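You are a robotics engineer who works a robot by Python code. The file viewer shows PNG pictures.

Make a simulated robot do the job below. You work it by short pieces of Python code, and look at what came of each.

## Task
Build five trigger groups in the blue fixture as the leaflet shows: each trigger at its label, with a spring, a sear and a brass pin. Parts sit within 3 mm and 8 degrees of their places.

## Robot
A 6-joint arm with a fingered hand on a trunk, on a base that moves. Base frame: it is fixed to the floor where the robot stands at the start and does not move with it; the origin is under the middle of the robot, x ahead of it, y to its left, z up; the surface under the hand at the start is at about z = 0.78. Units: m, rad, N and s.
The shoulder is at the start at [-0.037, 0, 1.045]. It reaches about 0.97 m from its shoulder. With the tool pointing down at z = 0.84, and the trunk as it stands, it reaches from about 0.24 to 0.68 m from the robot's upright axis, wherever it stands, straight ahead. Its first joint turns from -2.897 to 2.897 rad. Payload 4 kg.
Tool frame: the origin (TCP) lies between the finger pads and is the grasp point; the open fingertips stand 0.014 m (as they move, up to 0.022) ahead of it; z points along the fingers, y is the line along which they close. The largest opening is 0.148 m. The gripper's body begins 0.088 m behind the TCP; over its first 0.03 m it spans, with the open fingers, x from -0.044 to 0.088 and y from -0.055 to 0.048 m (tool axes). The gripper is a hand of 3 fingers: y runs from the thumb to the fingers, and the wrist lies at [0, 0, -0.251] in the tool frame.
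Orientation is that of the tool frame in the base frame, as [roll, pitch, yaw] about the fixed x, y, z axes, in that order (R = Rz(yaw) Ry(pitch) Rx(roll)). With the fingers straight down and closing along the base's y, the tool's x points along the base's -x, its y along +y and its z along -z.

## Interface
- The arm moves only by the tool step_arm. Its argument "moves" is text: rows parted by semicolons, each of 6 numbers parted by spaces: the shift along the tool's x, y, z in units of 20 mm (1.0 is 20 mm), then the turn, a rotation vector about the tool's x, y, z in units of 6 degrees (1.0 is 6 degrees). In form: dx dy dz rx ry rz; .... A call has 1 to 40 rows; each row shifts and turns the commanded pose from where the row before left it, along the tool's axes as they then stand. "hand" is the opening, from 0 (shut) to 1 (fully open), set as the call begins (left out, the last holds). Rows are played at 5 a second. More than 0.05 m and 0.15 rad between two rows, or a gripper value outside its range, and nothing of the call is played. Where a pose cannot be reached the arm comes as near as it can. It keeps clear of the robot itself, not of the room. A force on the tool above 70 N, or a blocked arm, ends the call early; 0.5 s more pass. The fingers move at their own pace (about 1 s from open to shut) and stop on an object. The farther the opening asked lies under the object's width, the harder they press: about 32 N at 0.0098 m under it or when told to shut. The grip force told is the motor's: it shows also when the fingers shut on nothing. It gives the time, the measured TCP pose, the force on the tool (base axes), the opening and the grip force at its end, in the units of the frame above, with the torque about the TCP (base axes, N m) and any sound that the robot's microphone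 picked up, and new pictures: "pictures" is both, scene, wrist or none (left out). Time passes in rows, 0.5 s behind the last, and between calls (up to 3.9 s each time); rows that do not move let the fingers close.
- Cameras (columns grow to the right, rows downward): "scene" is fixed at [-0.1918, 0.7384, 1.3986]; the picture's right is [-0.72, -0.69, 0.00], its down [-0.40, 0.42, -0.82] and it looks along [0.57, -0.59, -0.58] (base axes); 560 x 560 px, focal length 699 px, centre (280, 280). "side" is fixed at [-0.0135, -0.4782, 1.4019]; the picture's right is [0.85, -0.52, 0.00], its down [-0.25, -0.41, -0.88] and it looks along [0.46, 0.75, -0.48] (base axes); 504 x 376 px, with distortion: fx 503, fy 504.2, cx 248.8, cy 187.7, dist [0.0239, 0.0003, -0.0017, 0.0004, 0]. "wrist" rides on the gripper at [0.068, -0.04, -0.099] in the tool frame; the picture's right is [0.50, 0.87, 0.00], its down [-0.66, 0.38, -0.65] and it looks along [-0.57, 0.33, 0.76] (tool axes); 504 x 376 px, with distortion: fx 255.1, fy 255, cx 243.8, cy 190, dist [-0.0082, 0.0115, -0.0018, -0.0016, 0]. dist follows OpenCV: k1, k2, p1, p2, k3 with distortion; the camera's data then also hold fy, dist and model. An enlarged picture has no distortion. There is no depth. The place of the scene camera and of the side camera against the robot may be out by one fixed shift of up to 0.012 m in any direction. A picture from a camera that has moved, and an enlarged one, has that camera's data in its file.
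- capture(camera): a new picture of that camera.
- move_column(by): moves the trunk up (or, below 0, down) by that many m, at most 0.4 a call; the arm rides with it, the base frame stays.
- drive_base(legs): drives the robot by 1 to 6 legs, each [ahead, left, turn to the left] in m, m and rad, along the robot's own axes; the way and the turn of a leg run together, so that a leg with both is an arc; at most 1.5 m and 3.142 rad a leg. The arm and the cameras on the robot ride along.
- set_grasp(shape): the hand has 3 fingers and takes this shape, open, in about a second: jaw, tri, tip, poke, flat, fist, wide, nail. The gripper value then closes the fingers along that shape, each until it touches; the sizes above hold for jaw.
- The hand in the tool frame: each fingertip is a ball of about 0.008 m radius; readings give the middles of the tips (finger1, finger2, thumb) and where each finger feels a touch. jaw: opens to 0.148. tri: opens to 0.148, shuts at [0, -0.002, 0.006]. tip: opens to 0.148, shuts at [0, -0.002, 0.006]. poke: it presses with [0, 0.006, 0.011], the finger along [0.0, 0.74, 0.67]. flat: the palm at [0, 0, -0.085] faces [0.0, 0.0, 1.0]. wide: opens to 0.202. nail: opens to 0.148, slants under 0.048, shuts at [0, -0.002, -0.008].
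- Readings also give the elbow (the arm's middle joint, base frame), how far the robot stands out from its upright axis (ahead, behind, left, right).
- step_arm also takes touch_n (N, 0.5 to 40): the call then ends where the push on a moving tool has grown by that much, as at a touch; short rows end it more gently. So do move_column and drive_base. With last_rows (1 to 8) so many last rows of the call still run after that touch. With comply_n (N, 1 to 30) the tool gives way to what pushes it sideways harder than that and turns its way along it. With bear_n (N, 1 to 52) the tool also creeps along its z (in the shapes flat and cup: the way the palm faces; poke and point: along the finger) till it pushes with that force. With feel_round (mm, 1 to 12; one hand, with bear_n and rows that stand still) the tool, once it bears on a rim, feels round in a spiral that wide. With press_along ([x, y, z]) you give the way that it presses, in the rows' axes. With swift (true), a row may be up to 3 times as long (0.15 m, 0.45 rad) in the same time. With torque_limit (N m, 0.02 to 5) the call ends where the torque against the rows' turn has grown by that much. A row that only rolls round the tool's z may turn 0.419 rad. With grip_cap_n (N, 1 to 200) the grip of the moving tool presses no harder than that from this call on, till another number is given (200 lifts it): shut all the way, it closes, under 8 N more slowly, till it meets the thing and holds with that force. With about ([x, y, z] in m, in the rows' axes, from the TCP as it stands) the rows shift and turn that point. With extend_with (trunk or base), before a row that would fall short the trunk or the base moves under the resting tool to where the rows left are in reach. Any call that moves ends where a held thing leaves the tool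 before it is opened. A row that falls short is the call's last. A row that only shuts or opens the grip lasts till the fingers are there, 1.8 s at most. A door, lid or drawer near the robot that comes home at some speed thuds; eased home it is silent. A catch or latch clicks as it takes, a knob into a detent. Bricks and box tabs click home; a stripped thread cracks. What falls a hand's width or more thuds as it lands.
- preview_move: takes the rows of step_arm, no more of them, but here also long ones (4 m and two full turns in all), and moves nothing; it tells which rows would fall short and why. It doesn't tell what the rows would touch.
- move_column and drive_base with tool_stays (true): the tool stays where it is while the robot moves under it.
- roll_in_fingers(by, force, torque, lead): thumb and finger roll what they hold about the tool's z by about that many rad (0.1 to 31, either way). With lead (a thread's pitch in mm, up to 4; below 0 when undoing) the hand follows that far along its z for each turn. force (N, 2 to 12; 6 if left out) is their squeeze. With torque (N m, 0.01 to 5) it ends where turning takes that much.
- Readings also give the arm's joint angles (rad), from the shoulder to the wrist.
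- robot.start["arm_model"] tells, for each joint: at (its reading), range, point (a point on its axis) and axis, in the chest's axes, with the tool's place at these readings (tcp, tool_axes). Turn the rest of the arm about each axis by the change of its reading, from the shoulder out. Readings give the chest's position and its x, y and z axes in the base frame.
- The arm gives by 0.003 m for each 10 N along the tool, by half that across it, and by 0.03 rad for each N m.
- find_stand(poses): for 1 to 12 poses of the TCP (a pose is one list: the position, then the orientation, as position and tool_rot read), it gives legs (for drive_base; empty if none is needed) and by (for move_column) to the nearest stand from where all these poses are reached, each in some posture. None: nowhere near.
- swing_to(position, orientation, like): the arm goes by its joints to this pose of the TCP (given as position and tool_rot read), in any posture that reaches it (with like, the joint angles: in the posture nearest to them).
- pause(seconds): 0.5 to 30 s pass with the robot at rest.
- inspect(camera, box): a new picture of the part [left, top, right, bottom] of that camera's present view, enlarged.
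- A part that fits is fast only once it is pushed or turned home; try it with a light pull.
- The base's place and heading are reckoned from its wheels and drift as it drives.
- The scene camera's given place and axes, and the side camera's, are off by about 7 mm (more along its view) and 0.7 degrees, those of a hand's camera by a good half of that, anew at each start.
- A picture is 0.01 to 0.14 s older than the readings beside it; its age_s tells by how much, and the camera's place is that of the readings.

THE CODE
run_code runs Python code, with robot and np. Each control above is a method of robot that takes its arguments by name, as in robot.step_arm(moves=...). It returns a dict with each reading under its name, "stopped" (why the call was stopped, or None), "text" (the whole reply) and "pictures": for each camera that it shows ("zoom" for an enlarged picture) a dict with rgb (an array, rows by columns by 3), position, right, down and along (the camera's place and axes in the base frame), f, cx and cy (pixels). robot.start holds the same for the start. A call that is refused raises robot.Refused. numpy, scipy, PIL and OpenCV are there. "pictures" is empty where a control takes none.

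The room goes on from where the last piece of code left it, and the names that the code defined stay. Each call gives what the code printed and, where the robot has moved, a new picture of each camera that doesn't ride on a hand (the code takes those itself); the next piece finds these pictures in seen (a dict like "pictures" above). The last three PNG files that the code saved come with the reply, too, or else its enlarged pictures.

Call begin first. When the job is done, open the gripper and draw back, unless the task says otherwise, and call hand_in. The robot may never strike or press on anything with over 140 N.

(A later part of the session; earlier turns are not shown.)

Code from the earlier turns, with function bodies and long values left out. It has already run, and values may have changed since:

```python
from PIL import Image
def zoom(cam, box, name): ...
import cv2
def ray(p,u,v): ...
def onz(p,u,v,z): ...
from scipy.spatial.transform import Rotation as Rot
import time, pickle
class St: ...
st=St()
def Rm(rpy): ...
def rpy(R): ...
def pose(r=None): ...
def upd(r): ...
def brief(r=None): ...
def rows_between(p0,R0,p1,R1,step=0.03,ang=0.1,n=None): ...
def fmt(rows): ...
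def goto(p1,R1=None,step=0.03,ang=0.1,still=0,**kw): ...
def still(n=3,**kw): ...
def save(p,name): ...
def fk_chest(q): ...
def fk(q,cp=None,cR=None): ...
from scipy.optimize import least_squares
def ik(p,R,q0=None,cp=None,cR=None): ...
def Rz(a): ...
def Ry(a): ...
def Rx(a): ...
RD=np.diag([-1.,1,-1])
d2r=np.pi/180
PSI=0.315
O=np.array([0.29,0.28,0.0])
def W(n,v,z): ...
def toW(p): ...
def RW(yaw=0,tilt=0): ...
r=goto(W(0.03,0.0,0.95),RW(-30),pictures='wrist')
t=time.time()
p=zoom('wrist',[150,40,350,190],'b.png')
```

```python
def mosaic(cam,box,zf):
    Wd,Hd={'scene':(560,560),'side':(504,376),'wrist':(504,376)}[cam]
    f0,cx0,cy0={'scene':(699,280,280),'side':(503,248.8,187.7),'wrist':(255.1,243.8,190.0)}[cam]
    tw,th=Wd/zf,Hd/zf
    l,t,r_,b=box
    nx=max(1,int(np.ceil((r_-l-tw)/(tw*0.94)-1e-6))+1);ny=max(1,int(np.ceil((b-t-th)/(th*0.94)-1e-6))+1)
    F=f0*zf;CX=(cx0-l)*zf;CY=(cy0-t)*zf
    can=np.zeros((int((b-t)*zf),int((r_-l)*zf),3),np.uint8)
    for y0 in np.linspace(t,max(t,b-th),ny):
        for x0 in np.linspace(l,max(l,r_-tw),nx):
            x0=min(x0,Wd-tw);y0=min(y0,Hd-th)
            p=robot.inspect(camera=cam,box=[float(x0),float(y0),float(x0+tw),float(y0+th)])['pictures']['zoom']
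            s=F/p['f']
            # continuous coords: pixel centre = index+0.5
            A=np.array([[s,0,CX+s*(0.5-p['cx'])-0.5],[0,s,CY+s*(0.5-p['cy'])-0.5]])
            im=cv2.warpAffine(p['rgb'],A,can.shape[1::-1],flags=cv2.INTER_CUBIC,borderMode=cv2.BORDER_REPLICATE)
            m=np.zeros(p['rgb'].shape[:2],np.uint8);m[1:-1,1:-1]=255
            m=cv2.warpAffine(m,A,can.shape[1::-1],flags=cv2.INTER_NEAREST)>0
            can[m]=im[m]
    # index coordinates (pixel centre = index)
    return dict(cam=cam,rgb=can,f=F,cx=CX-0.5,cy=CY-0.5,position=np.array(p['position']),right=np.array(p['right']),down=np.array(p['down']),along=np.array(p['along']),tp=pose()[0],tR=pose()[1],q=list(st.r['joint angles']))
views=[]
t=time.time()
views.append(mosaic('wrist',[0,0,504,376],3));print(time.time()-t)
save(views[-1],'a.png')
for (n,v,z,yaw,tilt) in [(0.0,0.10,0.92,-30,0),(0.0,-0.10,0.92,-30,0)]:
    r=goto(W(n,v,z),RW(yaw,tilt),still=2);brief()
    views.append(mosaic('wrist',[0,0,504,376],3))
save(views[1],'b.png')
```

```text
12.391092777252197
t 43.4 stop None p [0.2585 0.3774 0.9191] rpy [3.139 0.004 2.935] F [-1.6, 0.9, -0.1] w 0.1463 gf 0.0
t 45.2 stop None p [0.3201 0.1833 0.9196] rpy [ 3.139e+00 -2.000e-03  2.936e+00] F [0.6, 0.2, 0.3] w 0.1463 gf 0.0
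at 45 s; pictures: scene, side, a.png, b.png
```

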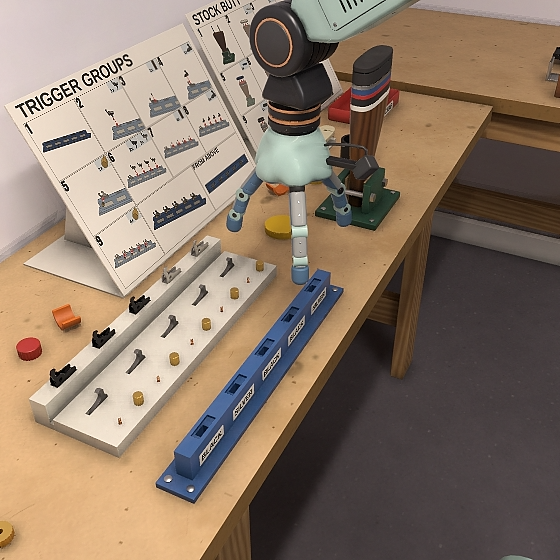

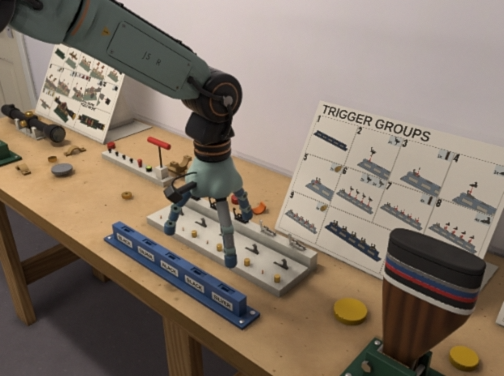

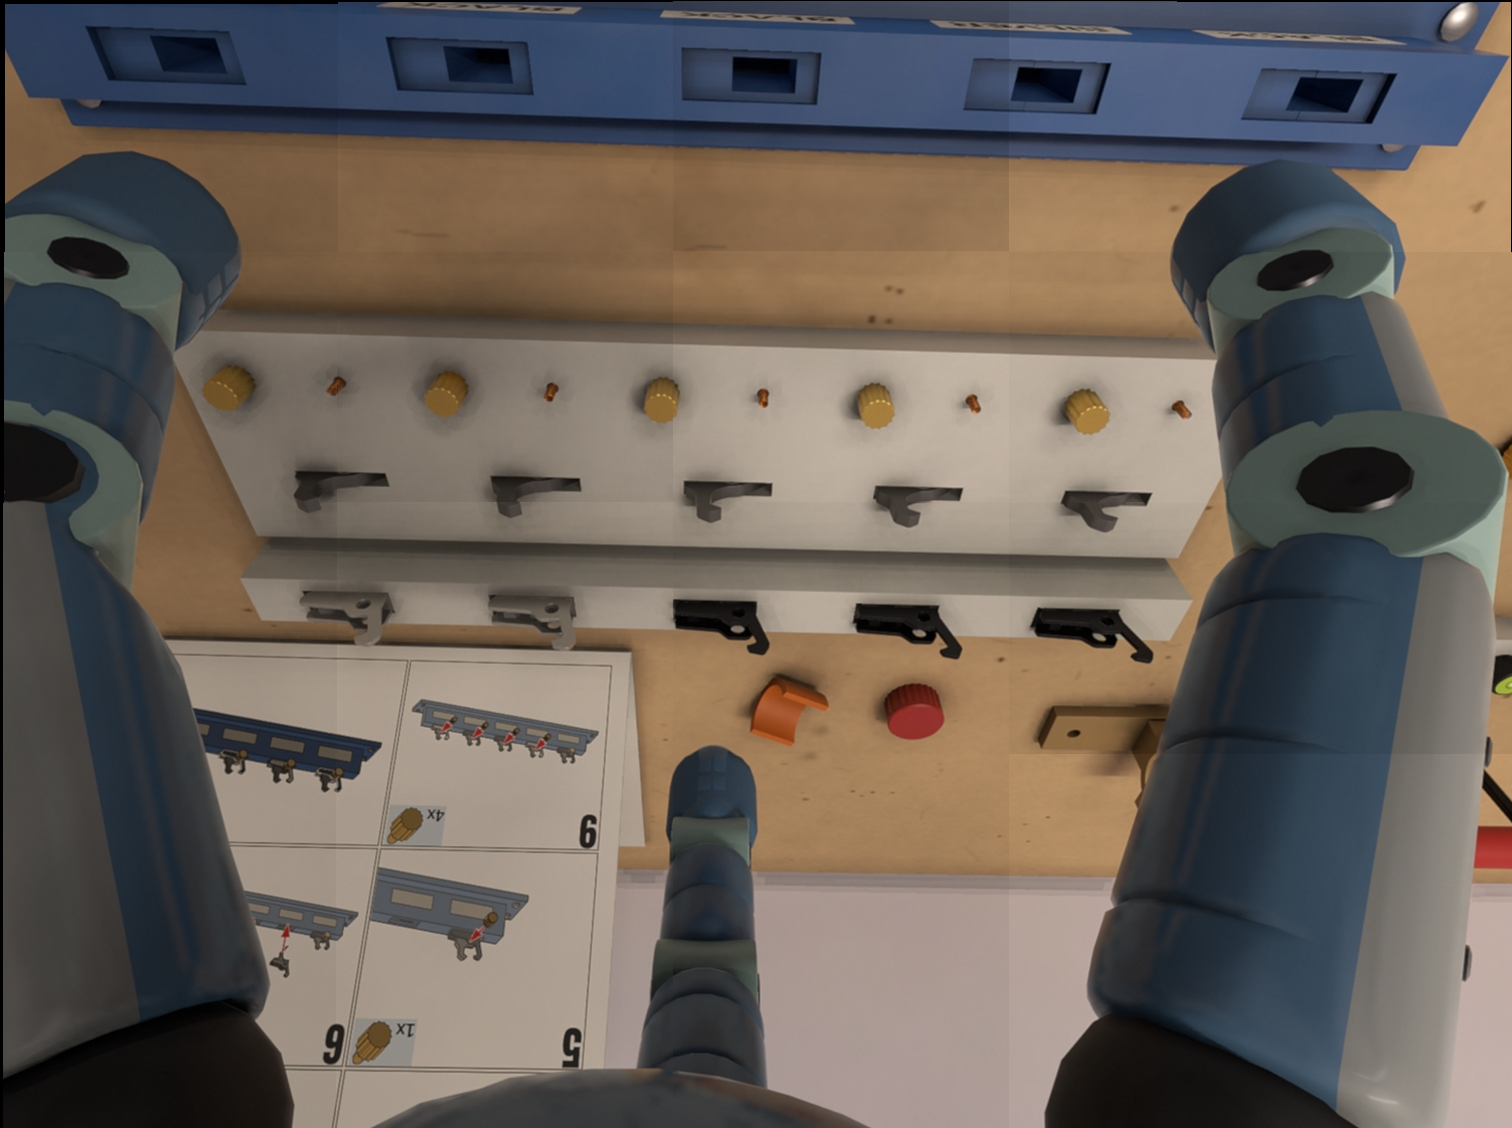

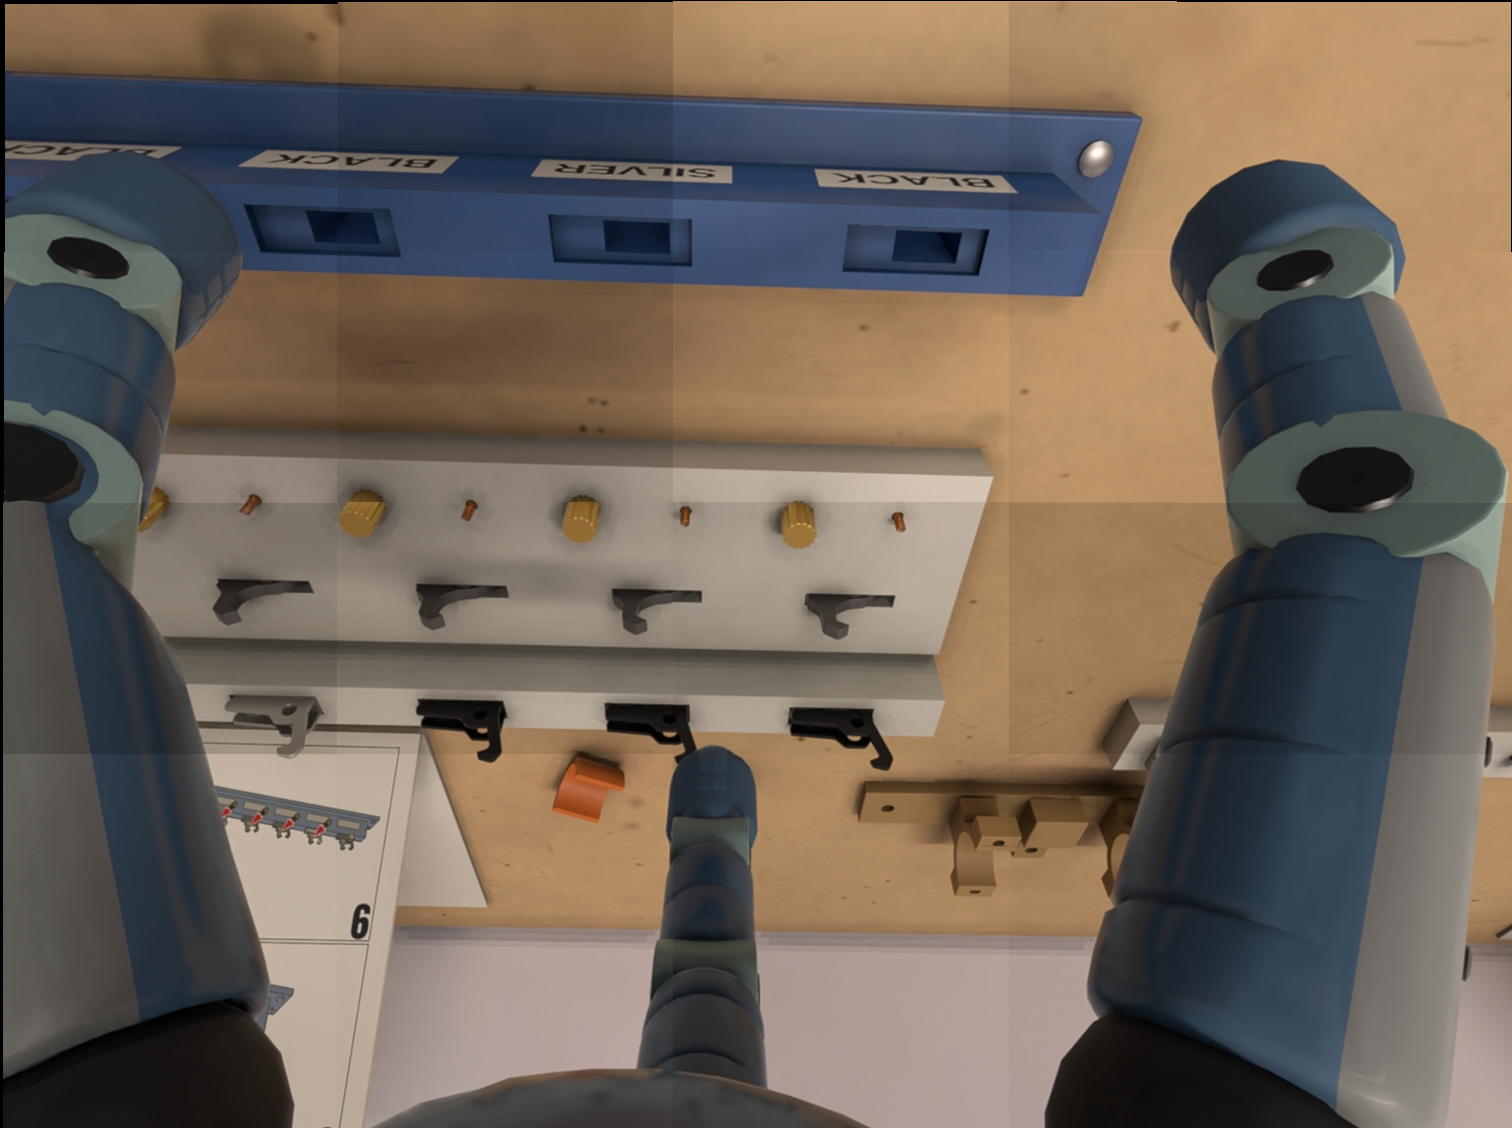

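```python
for (n,v,z,yaw,tilt) in [(0.06,-0.10,0.93,55,0),(0.06,0.05,0.93,55,0),(0.06,0.10,0.93,-120,0),(0.06,-0.05,0.93,-120,0),(0.09,-0.07,0.92,-210,0),(0.09,0.09,0.92,-210,0),(0.14,0.09,0.92,-210,25),(0.14,-0.07,0.92,-210,25)]:
    r=goto(W(n,v,z),RW(yaw,tilt),still=2,ang=0.14) if abs(yaw-getattr(st,'yaw',-30))<170 else None
    if r is None:
        goto(W(n,v,z),RW((yaw+st.yaw)/2,tilt),ang=0.14); r=goto(W(n,v,z),RW(yaw,tilt),still=2,ang=0.14)
    st.yaw=yaw
    brief();print(r['joint angles'],r['chest position'])
    views.append(mosaic('wrist',[0,0,504,282],3))
def sheet(ims,name,cols=2,s=1.0):
    ims=[cv2.resize(i,None,fx=s,fy=s,interpolation=cv2.INTER_AREA) if s!=1 else i for i in ims]
    h=max(i.shape[0] for i in ims);w=max(i.shape[1] for i in ims)
    rows=int(np.ceil(len(ims)/cols));c=np.zeros((rows*h,cols*w,3),np.uint8)
    for k,i in enumerate(ims): c[k//cols*h:k//cols*h+i.shape[0],k%cols*w:k%cols*w+i.shape[1]]=i
    Image.fromarray(c).save(name)
sheet([v['rgb'] for v in views[3:]],'a.png',2,0.4)
```

```text
t 48.2 stop None p [0.3789 0.2035 0.9313] rpy [-3.139e+00 -3.000e-03 -1.870e+00] F [0.1, 0.2, 0.5] w 0.1463 gf 0.0
[0.176, 0.532, 0.0, 1.328, 0.03, 1.1, -2.719] [-0.2422, 0.1103, 1.0504]
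t 50.0 stop None p [0.3332 0.346  0.9286] rpy [-3.139 -0.005 -1.871] F [0.5, -0.4, 0.6] w 0.1463 gf 0.1
[-0.093, 0.515, 0.0, 1.365, -0.026, 1.08, -2.429] [-0.2421, 0.1102, 1.0504]
t 55.3 stop None p [0.316  0.3934 0.9311] rpy [-3.141e+00  3.000e-03  1.371e+00] F [0.1, 0.2, 0.5] w 0.1463 gf 0.0
[-0.178, 0.527, 0.0, 1.337, -0.037, 1.1, 0.703] [-0.2421, 0.1104, 1.0504]
t 57.1 stop None p [0.3617 0.2514 0.9279] rpy [-3.14e+00 -2.00e-03  1.36e+00] F [0.0, -0.3, -0.1] w 0.1463 gf 0.1
[0.093, 0.51, 0.0, 1.374, 0.021, 1.08, 0.419] [-0.2421, 0.1103, 1.0504]
t 59.9 stop None p [0.3981 0.2409 0.92  ] rpy [-3.135  0.    -0.215] F [1.0, -0.4, -0.7] w 0.1463 gf 0.1
[0.12, 0.611, 0.0, 1.213, 0.03, 1.134, 1.963] [-0.2421, 0.1105, 1.0504]
t 61.8 stop None p [0.3467 0.3934 0.9192] rpy [ 3.139e+00 -1.000e-03 -2.050e-01] F [-0.2, 0.3, -0.1] w 0.1463 gf 0.0
[-0.154, 0.616, 0.0, 1.204, -0.033, 1.141, 2.251] [-0.2421, 0.1105, 1.0504]
t 63.1 stop None p [0.3949 0.4095 0.9194] rpy [-2.915 -0.374 -0.252] F [0.0, 0.5, 1.4] w 0.1463 gf 0.0
[-0.168, 0.496, 0.0, 1.503, -0.188, 0.541, 2.388] [-0.2421, 0.1104, 1.0504]
t 64.9 stop None p [0.4459 0.2562 0.9213] rpy [-2.913 -0.377 -0.252] F [0.8, -0.2, -0.7] w 0.1463 gf 0.1
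[0.133, 0.492, 0.0, 1.508, 0.155, 0.534, 1.847] [-0.2422, 0.1106, 1.0504]
at 65 s; pictures: scene, side, a.png
```

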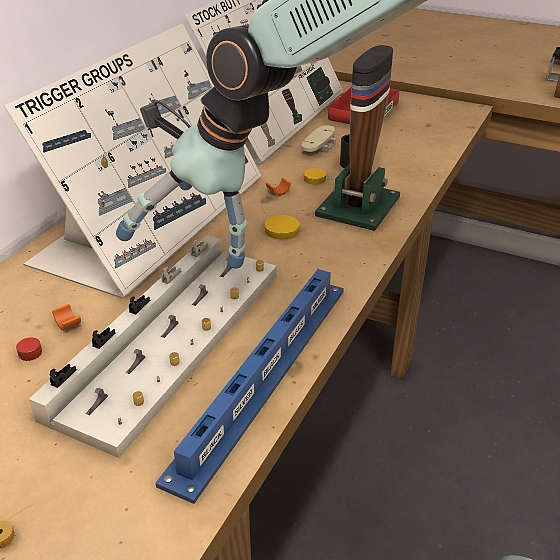

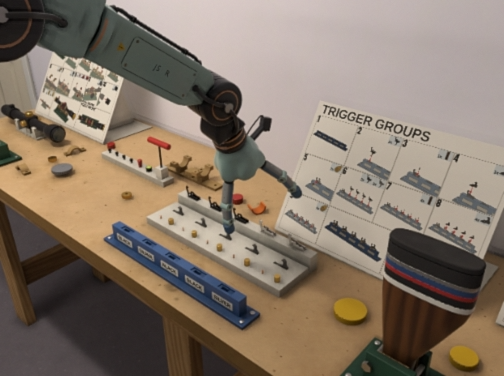

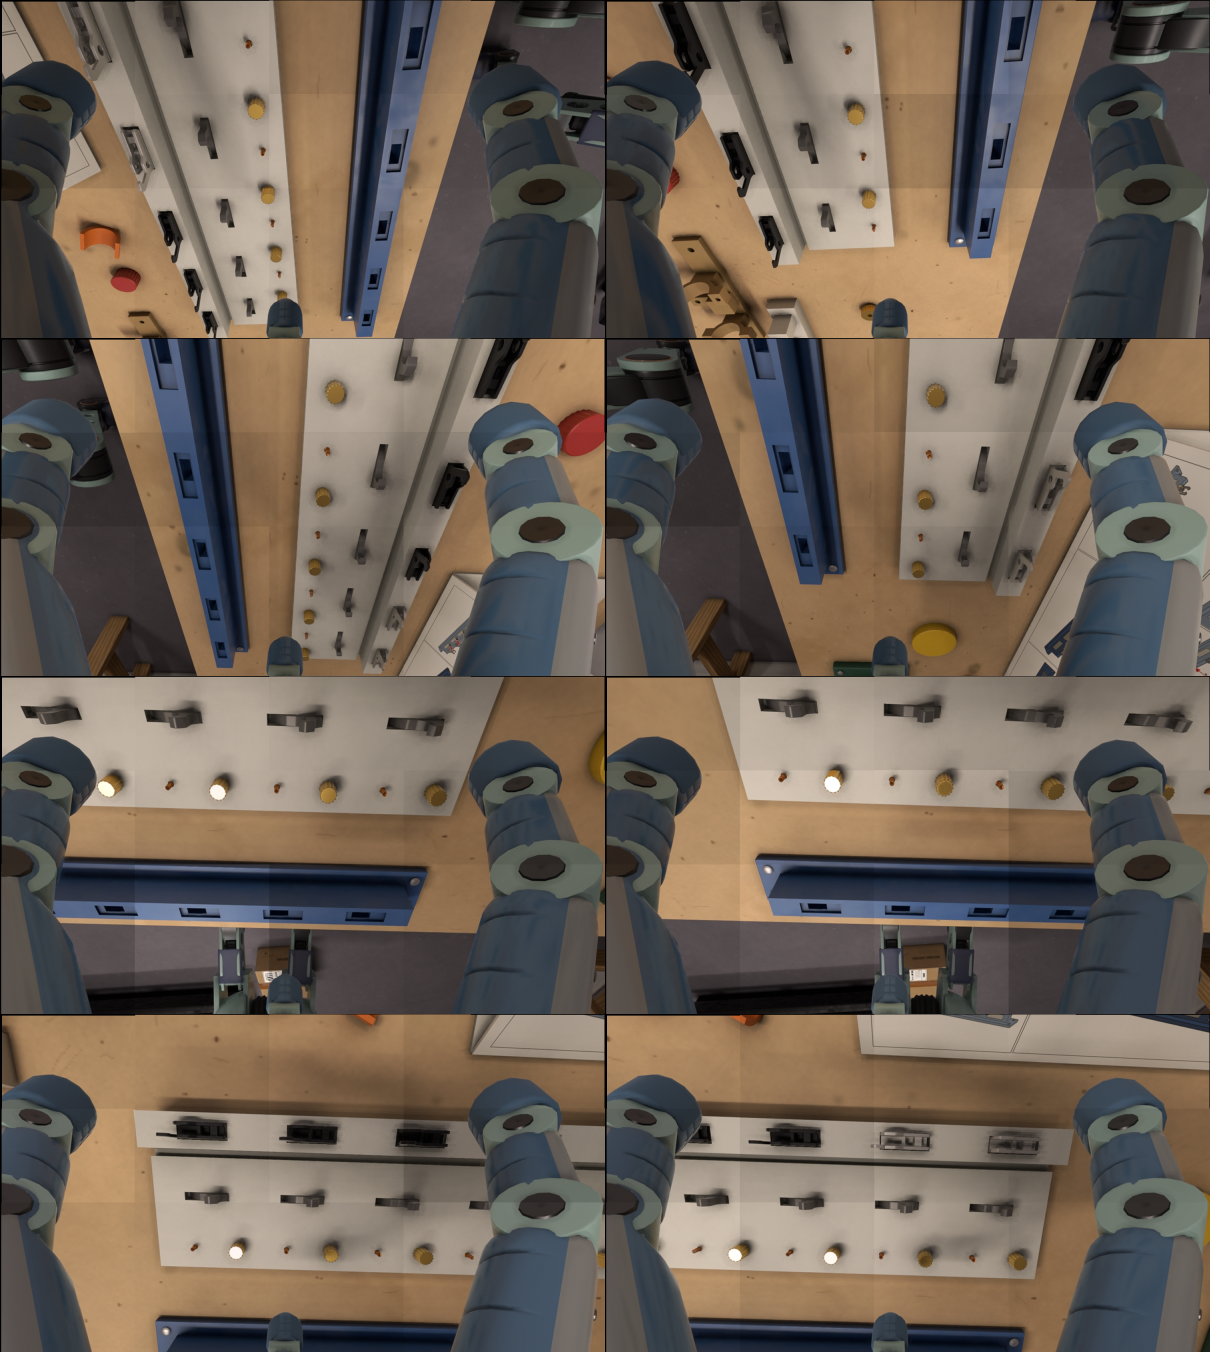

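```python
r=goto(W(0.165,-0.075,0.895),RW(-210,25),still=2);brief()
m=mosaic('wrist',[130,50,370,200],6);save(m,'a.png')
```

```text
t 66.0 stop None p [0.4674 0.261  0.8949] rpy [-2.913 -0.377 -0.252] F [0.5, 0.0, 0.8] w 0.1463 gf 0.0
at 66 s; pictures: scene, side, a.png
```

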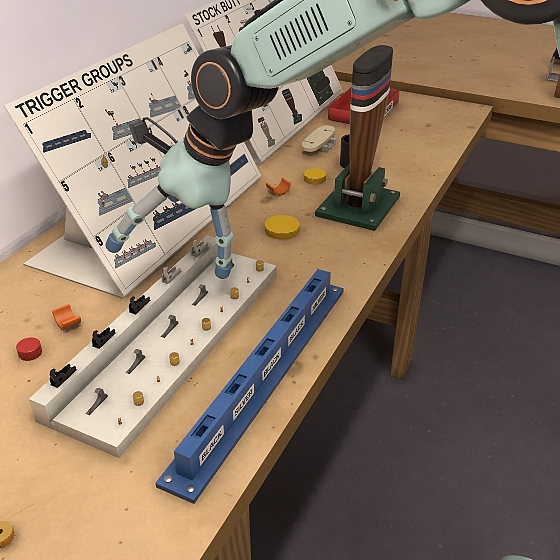

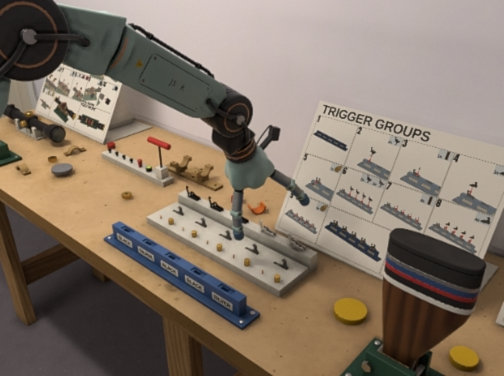

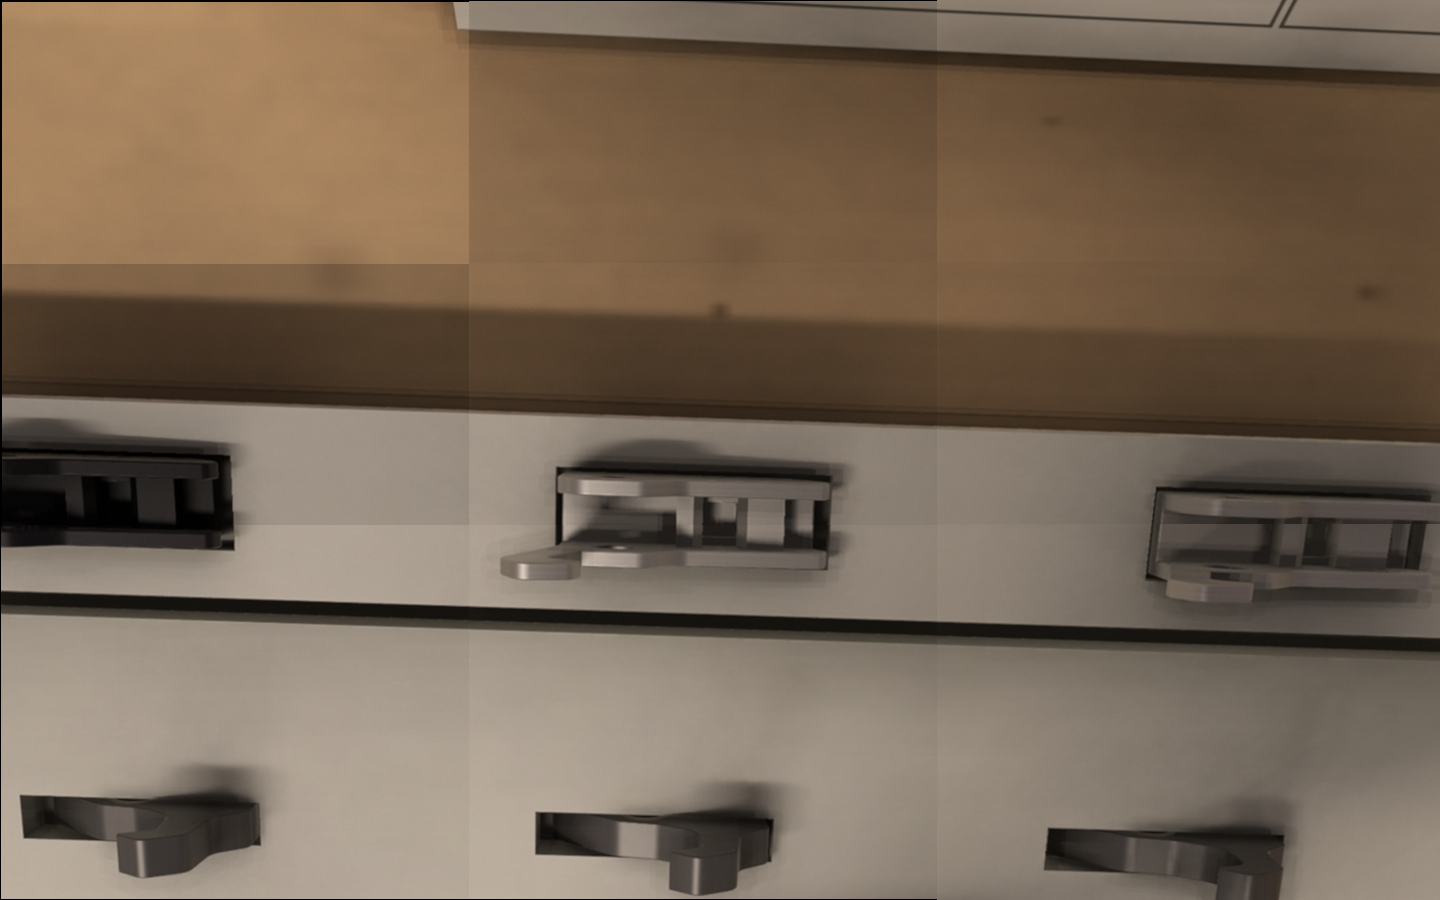

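```python
views.append(m)
Image.fromarray(cv2.resize(m['rgb'][420:630,480:880],None,fx=2.5,fy=2.5,interpolation=cv2.INTER_CUBIC)).save('a.png')
def tri(obs):
    A=np.zeros((3,3));b=np.zeros(3);rs=[]
    for p,u,v in obs:
        o,d=ray(p,u,v);M=np.eye(3)-np.outer(d,d);A+=M;b+=M@o;rs.append((o,M))
    x=np.linalg.solve(A,b)
    return x,[np.linalg.norm(M@(x-o)) for o,M in rs]
P={'p1 f v-':[(1261,69),(848,224)],'p1 f v+':[(1396,73),(989,229)],'p1 b v-':[(1241,119),(843,271)],'p1 b v+':[(1371,123),(979,275)],
'p3 f v-':[(682,48),(244,204)],'p3 b v+':[(817,104),(400,256)],
'blk FL':[(1507,57),(1098,212)],'blk BL':[(1456,145),(1084,296)],'tray BL':[(1179,558),(939,654)],'rail FL':[(1191,600),(944,701)],'rail BL':[(1170,640),(935,736)],
'ss1 f v-':[(1066,491),(806,594)],'ss1 f v+':[(1152,493),(895,596)],'ss1 b v+':[(1146,505),(892,607)],'ss3 f v+':[(772,483),(506,586)],'pin1 top':[(1090,418),(799,532)],'pin3 top':[(661,407),(358,518)],'spr1':[(1186,414),(900,527)]}
for k,o in P.items():
    x,e=tri([(views[i],*o[i]) for i in range(2)]);print(k,(toW(x)*1000).round(1),np.round(np.array(e)*1000,2))
def onzW(p,u,v,z): return (toW(onz(p,u,v,z))*1000).round(1)
for k,(i,u,v,z) in {'p5 f v-':(0,87,27,.83),'blk BR':(0,28,97,.83),'tray FL':(1,992,476,.80),'tray BR':(0,258,535,.80),'rail FR':(0,241,577,.82),'rail BR':(0,262,618,.82)}.items(): print(k,onzW(views[i],u,v,z))
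```

```text
p1 f v- [-21.2 131.8 823.4] [1.12 1.12]
p1 f v+ [-20.2 165.8 823.6] [1.07 1.07]
p1 b v- [-10.2 131.7 823.2] [0.99 0.99]
p1 b v+ [ -9.1 166.  823. ] [1.02 1.02]
p3 f v- [-25.6 -12.2 821.3] [0.71 0.71]
p3 b v+ [-13.7  21.9 822.3] [0.82 0.82]
blk FL [-23.8 190.9 823.9] [1.43 1.43]
blk BL [ -2.2 196.1 817.7] [0.46 0.46]
tray BL [160.8 192.2 795.6] [1.21 1.21]
rail FL [168.1 191.5 814.6] [0.94 0.94]
rail BL [193.1 192.4 813.6] [0.95 0.95]
ss1 f v- [125.1 133.3 796.3] [1.04 1.04]
ss1 f v+ [126.8 168.6 795.6] [1.01 1.01]
ss1 b v+ [132.7 168.2 795.7] [0.98 0.98]
ss3 f v+ [121.8  15.8 794.7] [0.81 0.81]
pin1 top [ 86.4 127.7 806.2] [1.17 1.17]
pin3 top [ 82.1 -25.6 804. ] [1.41 1.41]
spr1 [ 86.8 163.6 802.9] [1.19 1.19]
p5 f v- [ -30.5 -150.6  830. ]
blk BR [ -16.5 -172.9  830. ]
tray FL [ 65.9 191.7 800. ]
tray BR [ 143.6 -195.3  800. ]
rail FR [ 149.1 -195.   820. ]
rail BR [ 171.8 -195.8  820. ]
at 66 s; pictures: a.png
```

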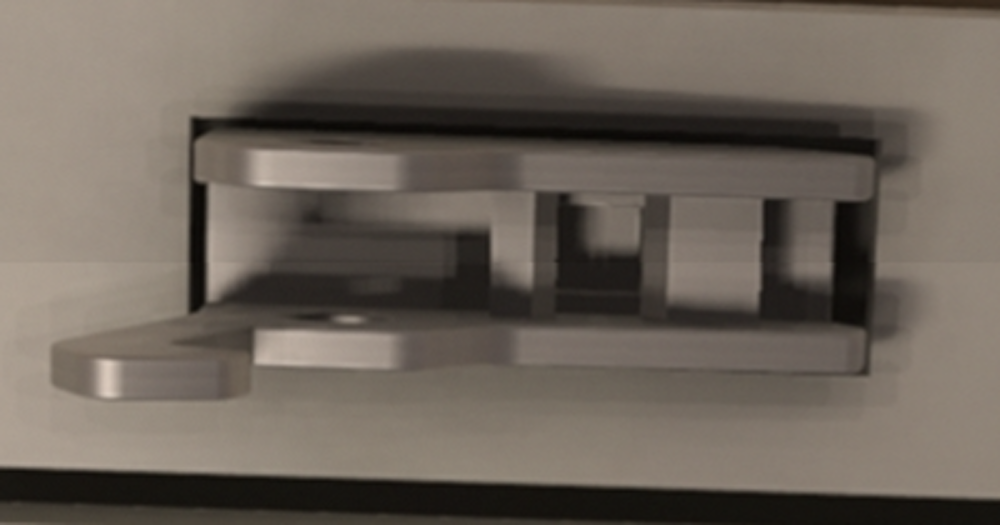

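```python
def camR(p): 
    R=np.array([p['right'],p['down'],p['along']]).T
    U,_,Vt=np.linalg.svd(R);return U@Vt
def projc(p,C,R,X):
    Y=(np.atleast_2d(X)-C)@R
    return np.c_[Y[:,0]/Y[:,2]*p['f']+p['cx'],Y[:,1]/Y[:,2]*p['f']+p['cy']]
# finger mask from constant silhouettes (3x coordinates)
fm=np.ones((1128,1512),np.uint8)
cv2.fillPoly(fm,[np.array([(0,190),(60,150),(140,140),(215,170),(255,245),(240,300),(185,360),(185,450),(145,580),(200,670),(280,980),(310,1127),(0,1127)]),
 np.array([(1160,250),(1200,180),(1280,148),(1360,170),(1415,230),(1415,320),(1460,410),(1511,450),(1511,1127),(1030,1127),(1080,960),(1170,660),(1220,560),(1200,380),(1190,330)]),
 np.array([(655,800),(680,745),(715,733),(755,750),(770,800),(780,1127),(625,1127)])],0)
def free(p,uv):
    u=(uv[:,0]-p['cx'])/p['f']*765.3+731;v=(uv[:,1]-p['cy'])/p['f']*765.3+569.5
    h,w=p['rgb'].shape[:2]
    ok=(uv[:,0]>14)&(uv[:,0]<w-14)&(uv[:,1]>14)&(uv[:,1]<h-14)
    if p['cam']=='wrist': ok&=fm[np.clip(v.astype(int),0,1127),np.clip(u.astype(int),0,1511)]>0
    return ok
a0=-1.75*d2r
def g(n,v,z): return W(*(Rz(a0)@np.array([n,v,0]))[:2],z)
spr0=np.array([g(0.0818,0.166-0.076*i,0.800) for i in range(5)]);pin0=np.array([g(0.0825,0.130-0.076*i,0.801) for i in range(5)])
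obs=[]
for k,p in enumerate(views[:11]):
    im=p['rgb'].astype(float);sat=(im[...,0]-im[...,2])/(im.sum(2)+30)
    m=(sat>0.25).astype(np.uint8);m=cv2.morphologyEx(m,cv2.MORPH_CLOSE,np.ones((3,3)))
    n,lab,stt,cen=cv2.connectedComponentsWithStats(m)
    uv=projc(p,p['position'],camR(p),spr0);ok=free(p,uv)
    for j in range(5):
        if not ok[j]: continue
        d=np.linalg.norm(cen-uv[j],axis=1);d[(stt[:,4]<60)|(stt[:,4]>700)]=1e9
        i=d.argmin()
        if d[i]<45: obs.append((k,j,cen[i]))
print(len(obs),[sum(o[0]==k for o in obs) for k in range(11)])
def wcam(p,he):
    R=camR(p);return p['position']+R@he[:3],R@Rot.from_rotvec(he[3:6]).as_matrix()
def f(x):
    X=x[6:].reshape(-1,3);return np.concatenate([projc(views[k],*wcam(views[k],x[:6]),X[j])[0]-c for k,j,c in obs]+[x[:3]/0.003,x[3:6]/0.007])
s=least_squares(f,np.r_[np.zeros(6),spr0.ravel()],loss='soft_l1',f_scale=3,x_scale=1e-3)
print(s.x[:6]*1000,np.std(s.fun));HE=s.x[:6]
for X in s.x[6:].reshape(-1,3): print((toW(X)*1000).round(1))
print(s.fun[:-6].reshape(-1,2).round(0).T)
for k,o in P.items():
    rs=[]
    for i in range(2):
        C,R=wcam(views[i],HE);rs.append((dict(views[i],position=C,right=R[:,0],down=R[:,1],along=R[:,2]),*o[i]))
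    x,e=tri(rs);print(k,(Rz(-a0)@toW(x)*1000).round(1),np.round(e[0]*1000,2))
```

```text
37 [5, 4, 3, 4, 3, 4, 2, 1, 3, 4, 4]
[  3.70105274   5.00628052   2.2793779    2.12385459   1.8198401
 -11.74878687] 5.237344968044636
[ 89.7 166.5 801. ]
[ 88.3  90.5 801.5]
[ 86.7  14.8 801.7]
[ 85.1 -60.8 801.4]
[  83.7 -136.5  801.9]
[[  0.  -0.   0.   1.   3.  -1.  -2.  -2.  -2.   2.   1.   0.   1.   1.
    2.   1.   0.  -0.  -0.  -2.  -2.  -1.   1.   2.   2.   0.   1.  -1.
   -2.  -3.  -3.  -3.  -3.   0.   2.   2.   4.]
 [ -1.   0.   1.   1.   2.   2.   3.   3.   2.   1.  -0.  -0.   1.  -0.
   -1.  -0.  -2.  -3.  -4.  -1.  -1.   1. -45.  -1.   1.   4.  -0.  -0.
   -0.   0.   0.   0.   0.  -1.  -1.  -0.  -0.]]
p1 f v- [-21.2 134.1 824. ] 0.45
p1 f v+ [-21.6 168.2 824.1] 0.39
p1 b v- [-10.2 134.4 823.9] 0.31
p1 b v+ [-10.5 168.7 823.6] 0.33
p3 f v- [-19.8 -10.1 823.2] 0.09
p3 b v+ [ -9.3  24.4 823.9] 0.18
blk FL [-26.2 193.1 824.3] 0.75
blk BL [ -5.  199.  818.3] 0.23
tray BL [157.7 201.4 796.1] 0.58
rail FL [165.  201.1 815.2] 0.33
rail BL [189.9 203.  814.1] 0.35
ss1 f v- [124.6 141.3 797.1] 0.39
ss1 f v+ [124.8 176.5 796.3] 0.36
ss1 b v+ [130.7 176.4 796.4] 0.34
ss3 f v+ [126.3  23.7 796. ] 0.13
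pin1 top [ 86.3 134.1 807.1] 0.5
pin3 top [ 88.3 -19.2 805.7] 0.73
spr1 [ 85.2 170.  803.6] 0.53
at 66 s; pictures: none, as the robot has not moved
```

```python
from scipy.ndimage import map_coordinates, gaussian_filter
PSI=0.295
pts={}
for k,o in P.items():
    rs=[]
    for i in range(2):
        C,R=wcam(views[i],HE);rs.append((dict(views[i],position=C,right=R[:,0],down=R[:,1],along=R[:,2]),*o[i]))
    pts[k]=toW(tri(rs)[0])*1000
    print(k,pts[k].round(1))
M0=dict(af=0,nf=-16.3,vf=7.0,zf=823.8,pf=72.0,L=34.3,w=11.1,b0=-13.0,b1=13.0,e0=-190,e1=190,
        at=0,t0=66,t1=159.5,tl=200,tr=-186,zt=796.3,ns=129.3,vs=5.5,pt=76.0,Ls=35.2,ws=6.0,r0=167,r1=192,zr=814.8)
def rect(n0,n1,v0,v1,z): return [((n0,v0,z),(n0,v1,z)),((n1,v0,z),(n1,v1,z)),((n0,v0,z),(n1,v0,z)),((n0,v1,z),(n1,v1,z))]
def model(M):
    E=[]
    for i in range(5):
        c=M['vf']+(2-i)*M['pf'];E+=rect(M['nf']-M['w']/2,M['nf']+M['w']/2,c-M['L']/2,c+M['L']/2,M['zf'])
    E+=rect(M['nf']+M['b0'],M['nf']+M['b1'],M['vf']+M['e0'],M['vf']+M['e1'],M['zf'])
    A=np.array(E)@Rz(M['af']*1e-3).T;E=[]
    for i in range(5):
        c=M['vs']+(2-i)*M['pt'];n0,n1=M['ns']-M['ws']/2,M['ns']+M['ws']/2;z=M['zt'];v1=c+M['Ls']/2
        E+=[((n0,v1-10,z),(n0,v1,z)),((n1,v1-10,z),(n1,v1,z)),((n0,v1,z),(n1,v1,z))]
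    E+=rect(M['t0'],M['t1'],M['tr'],M['tl'],M['zt'])+rect(M['r0'],M['r1'],M['tr'],M['tl'],M['zr'])
    B=np.array(E)@Rz(M['at']*1e-3).T
    return (np.r_[A,B]*1e-3)@Rz(PSI).T+O
def overlay(p,C,R,E,col=(0,255,0),im=None):
    im=p['rgb'].copy() if im is None else im
    for e in E:
        t=np.linspace(0,1,21)[:,None];X=e[0]*(1-t)+e[1]*t;X=X[((X-C)@R)[:,2]>0.02]
        if len(X)<2: continue
        uv=projc(p,C,R,X[[0,-1]]);a=np.round(uv*16).astype(int)
        cv2.line(im,tuple(map(int,a[0])),tuple(map(int,a[1])),col,1,cv2.LINE_AA,4)
    return im
sheet([overlay(views[k],*wcam(views[k],HE),model(M0))[:800] for k in (1,10)],'a.png',1,0.8)
```

```text
p1 f v- [-19.8 134.4 824. ]
p1 f v+ [-19.9 168.4 824.1]
p1 b v- [ -8.8 134.5 823.9]
p1 b v+ [ -8.7 168.8 823.6]
p3 f v- [-19.9  -9.9 823.2]
p3 b v+ [ -9.   24.5 823.9]
blk FL [-24.2 193.4 824.3]
blk BL [ -2.9 199.  818.3]
tray BL [159.8 199.7 796.1]
rail FL [167.1 199.4 815.2]
rail BL [192.  201.  814.1]
ss1 f v- [126.1 140.  797.1]
ss1 f v+ [126.7 175.2 796.3]
ss1 b v+ [132.6 175.  796.4]
ss3 f v+ [126.6  22.4 796. ]
pin1 top [ 87.7 133.2 807.1]
pin3 top [ 88.1 -20.1 805.7]
spr1 [ 87.  169.1 803.6]
at 66 s; pictures: a.png
```

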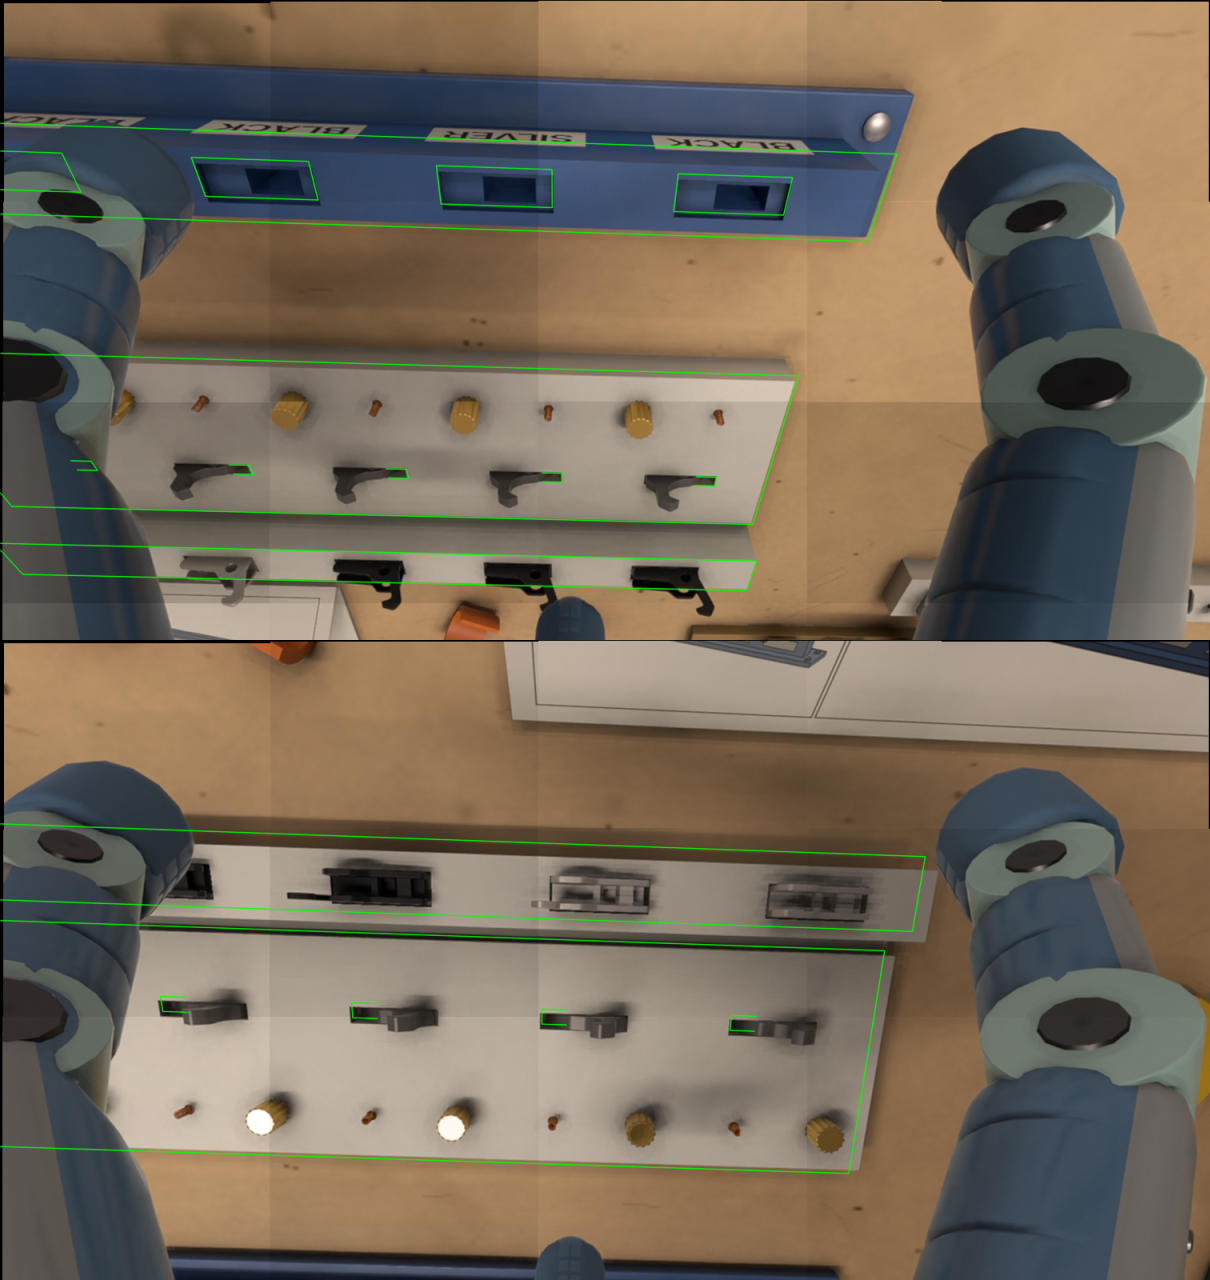

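```python
def wv(p,he=None):
    C,R=wcam(p,HE if he is None else he);return dict(p,position=C,right=R[:,0],down=R[:,1],along=R[:,2])
for k,a,b in [('rail BR',(262,618),(1171,289)),('rail FR',(241,577),(1156,377)),('tray BR',(258,535),(1117,396))]:
    x,e=tri([(wv(views[0]),*a),(wv(views[10]),*b)]);print(k,(toW(x)*1000).round(1),e)
def prep(p):
    if 'g' not in p:
        im=np.log(p['rgb'].astype(np.float32)+12);p['g']=np.stack([gaussian_filter(im[...,c],1.0) for c in range(3)],-1)
    return p['g']
def edge_obs(p,C,R,E,win,spacing=10,thr=0.02):
    G=prep(p);out=[]
    for ei,e in enumerate(E):
        L=np.linalg.norm(e[1]-e[0]);d=max(0.08,np.linalg.norm(e.mean(0)-C))
        n=int(np.clip(L*p['f']/d/spacing,3,60));t=(np.arange(n)+0.5)/n
        m=min(0.2,0.001/L);t=m+t*(1-2*m)
        X=e[0]+t[:,None]*(e[1]-e[0]);ok=((X-C)@R)[:,2]>0.03
        if not ok.any(): continue
        X=X[ok];t=t[ok];uv=projc(p,C,R,X);ok=free(p,uv)
        if not ok.any(): continue
        X=X[ok];t=t[ok];uv=uv[ok]
        tg=projc(p,C,R,X+(e[1]-e[0])/L*1e-3)-uv;tg/=np.linalg.norm(tg,axis=1)[:,None];nr=np.c_[-tg[:,1],tg[:,0]]
        s=np.arange(-win-1,win+1.01,0.5)
        prof=0
        for o in (-2,0,2):
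            Q=uv[:,None]+s[None,:,None]*nr[:,None]+o*tg[:,None]
            prof=prof+np.stack([map_coordinates(G[...,c],[Q[...,1],Q[...,0]],order=1,mode='nearest') for c in range(3)],-1)/3
        gr=np.linalg.norm(prof[:,2:]-prof[:,:-2],axis=2)/np.sqrt(3);ss=s[1:-1]
        pk=np.zeros_like(gr,bool);pk[:,1:-1]=(gr[:,1:-1]>=gr[:,:-2])&(gr[:,1:-1]>=gr[:,2:])
        sc=np.where(pk,np.sqrt(gr)*np.exp(-0.5*(ss/(0.7*win))**2),0)
        for i in range(len(t)):
            j=sc[i].argmax()
            if sc[i,j]<=0 or gr[i,j]<thr: continue
            a,b,c=gr[i,j-1:j+2];dj=0.5*(a-c)/(a-2*b+c-1e-12)
            out.append((ei,t[i],*(uv[i]+(ss[j]+0.5*dj)*nr[i]),*nr[i]))
    return np.array(out).reshape(-1,6)
def edge_res(p,C,R,E,ob):
    e=E[ob[:,0].astype(int)];X=e[:,0]+ob[:,1:2]*(e[:,1]-e[:,0])
    return ((projc(p,C,R,X)-ob[:,2:4])*ob[:,4:6]).sum(1)
M=dict(M0,nf=-15.8,zf=826,b0=-10.5,b1=10.5,t0=65,t1=157,zt=799.5,ns=127.5,r0=163.5,r1=188,zr=818.5,tr=-188,tl=199)
keys=list(M)
def vcam(p,he,d):
    C,R=wcam(p,he);tp=p['tp'];dR=Rot.from_rotvec(d[3:]).as_matrix()
    return tp+dR@(C-tp)+d[:3],dR@R
nv=len(views);D=np.zeros((nv,6));he=HE.copy()
for it,win in enumerate([12,10,8,6,4,3,3]):
    E=model(M);OB=[edge_obs(p,*vcam(p,he,D[k]),E,win*(2 if p['f']>1000 else 1)) for k,p in enumerate(views)]
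    def f(x):
        Mx=dict(zip(keys,x[:len(keys)]));h=x[len(keys):len(keys)+6]*1e-3;Dx=x[len(keys)+6:].reshape(-1,6)*1e-3;E=model(Mx)
        rr=np.concatenate([edge_res(p,*vcam(p,h,Dx[k]),E,OB[k]) for k,p in enumerate(views)])
        c=win/5;rr=np.sign(rr)*c*np.sqrt(np.log1p((rr/c)**2))
        return np.r_[rr/1.5,(Dx[:,:3]/0.0004).ravel(),(Dx[:,3:]/0.002).ravel(),h[:3]/0.004,h[3:]/0.007,(x[:len(keys)]-np.array([M[k] for k in keys]))/20]
    s=least_squares(f,np.r_[[M[k] for k in keys],he*1e3,D.ravel()*1e3],max_nfev=12)
    x=s.x;M=dict(zip(keys,x[:len(keys)]));he=x[len(keys):len(keys)+6]*1e-3;D=x[len(keys)+6:].reshape(-1,6)*1e-3
    E=model(M);rr=np.concatenate([edge_res(p,*vcam(p,he,D[k]),E,OB[k]) for k,p in enumerate(views)])
    print(win,len(rr),np.median(np.abs(rr)),(he*1e3).round(2))
print({k:round(v,2) for k,v in M.items()});print((D*1e3).round(2))
sheet([overlay(views[k],*vcam(views[k],he,D[k]),model(M))[:800] for k in (1,10)],'a.png',1,0.8)
```

```text
rail BR [ 186.8 -190.4  817.7] [np.float64(0.0008582534940954964), np.float64(0.0008582534940954505)]
rail FR [ 163.3 -190.2  818.1] [np.float64(0.0006850735680988961), np.float64(0.0006850735680989347)]
tray BR [ 157.  -189.8  798.7] [np.float64(0.0009210904878703744), np.float64(0.0009210904878703314)]
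12 3934 0.3004199103588249 [ 3.34  4.13  0.69 -2.53  2.37 -8.7 ]
10 3949 0.252834029546231 [ 3.38  4.18  0.34 -3.1   2.17 -8.59]
8 3951 0.23319269284716973 [ 3.44  4.23  0.36 -2.91  1.93 -8.38]
6 3940 0.21483408479292784 [ 3.47  4.26  0.37 -2.79  1.81 -8.25]
4 3911 0.17127051339474417 [ 3.45  4.1   0.56 -2.74  1.93 -8.18]
3 3831 0.15783807248631412 [ 3.44  4.06  0.68 -2.72  2.06 -8.26]
3 3826 0.1573594863004123 [ 3.43  4.08  0.71 -2.72  2.16 -8.33]
{'af': np.float64(-3.3), 'nf': np.float64(-14.73), 'vf': np.float64(7.35), 'zf': np.float64(825.45), 'pf': np.float64(71.83), 'L': np.float64(34.2), 'w': np.float64(11.15), 'b0': np.float64(-10.0), 'b1': np.float64(10.04), 'e0': np.float64(-189.9), 'e1': np.float64(186.26), 'at': np.float64(-3.7), 't0': np.float64(68.01), 't1': np.float64(158.06), 'tl': np.float64(198.7), 'tr': np.float64(-190.55), 'zt': np.float64(799.54), 'ns': np.float64(128.06), 'vs': np.float64(5.22), 'pt': np.float64(75.82), 'Ls': np.float64(35.07), 'ws': np.float64(6.34), 'r0': np.float64(163.84), 'r1': np.float64(187.99), 'zr': np.float64(819.5)}
[[ 0.4   0.34 -0.66 -0.63 -0.81  2.36]
 [ 1.12  0.08  0.6   0.13 -0.05 -0.18]
 [-0.81 -0.07  0.32  1.19 -0.17 -0.5 ]
 [-0.7  -0.12 -0.08  0.55  1.99 -0.88]
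 [ 0.04 -0.31 -0.    0.98  0.82 -0.83]
 [-0.34 -0.23 -0.12 -0.64  2.03 -0.8 ]
 [ 0.05 -0.16  0.61 -0.43  1.03  0.54]
 [ 1.38  0.03 -1.07 -0.32 -7.79  0.14]
 [-0.74  0.16 -0.49  0.52  1.71 -0.16]
 [-0.24  0.62 -0.06  1.19  1.07  0.34]
 [ 0.32 -0.7   0.69 -2.52  0.63 -0.33]
 [-0.51  0.39  0.26  1.5   1.11  1.29]]
at 66 s; pictures: a.png
```

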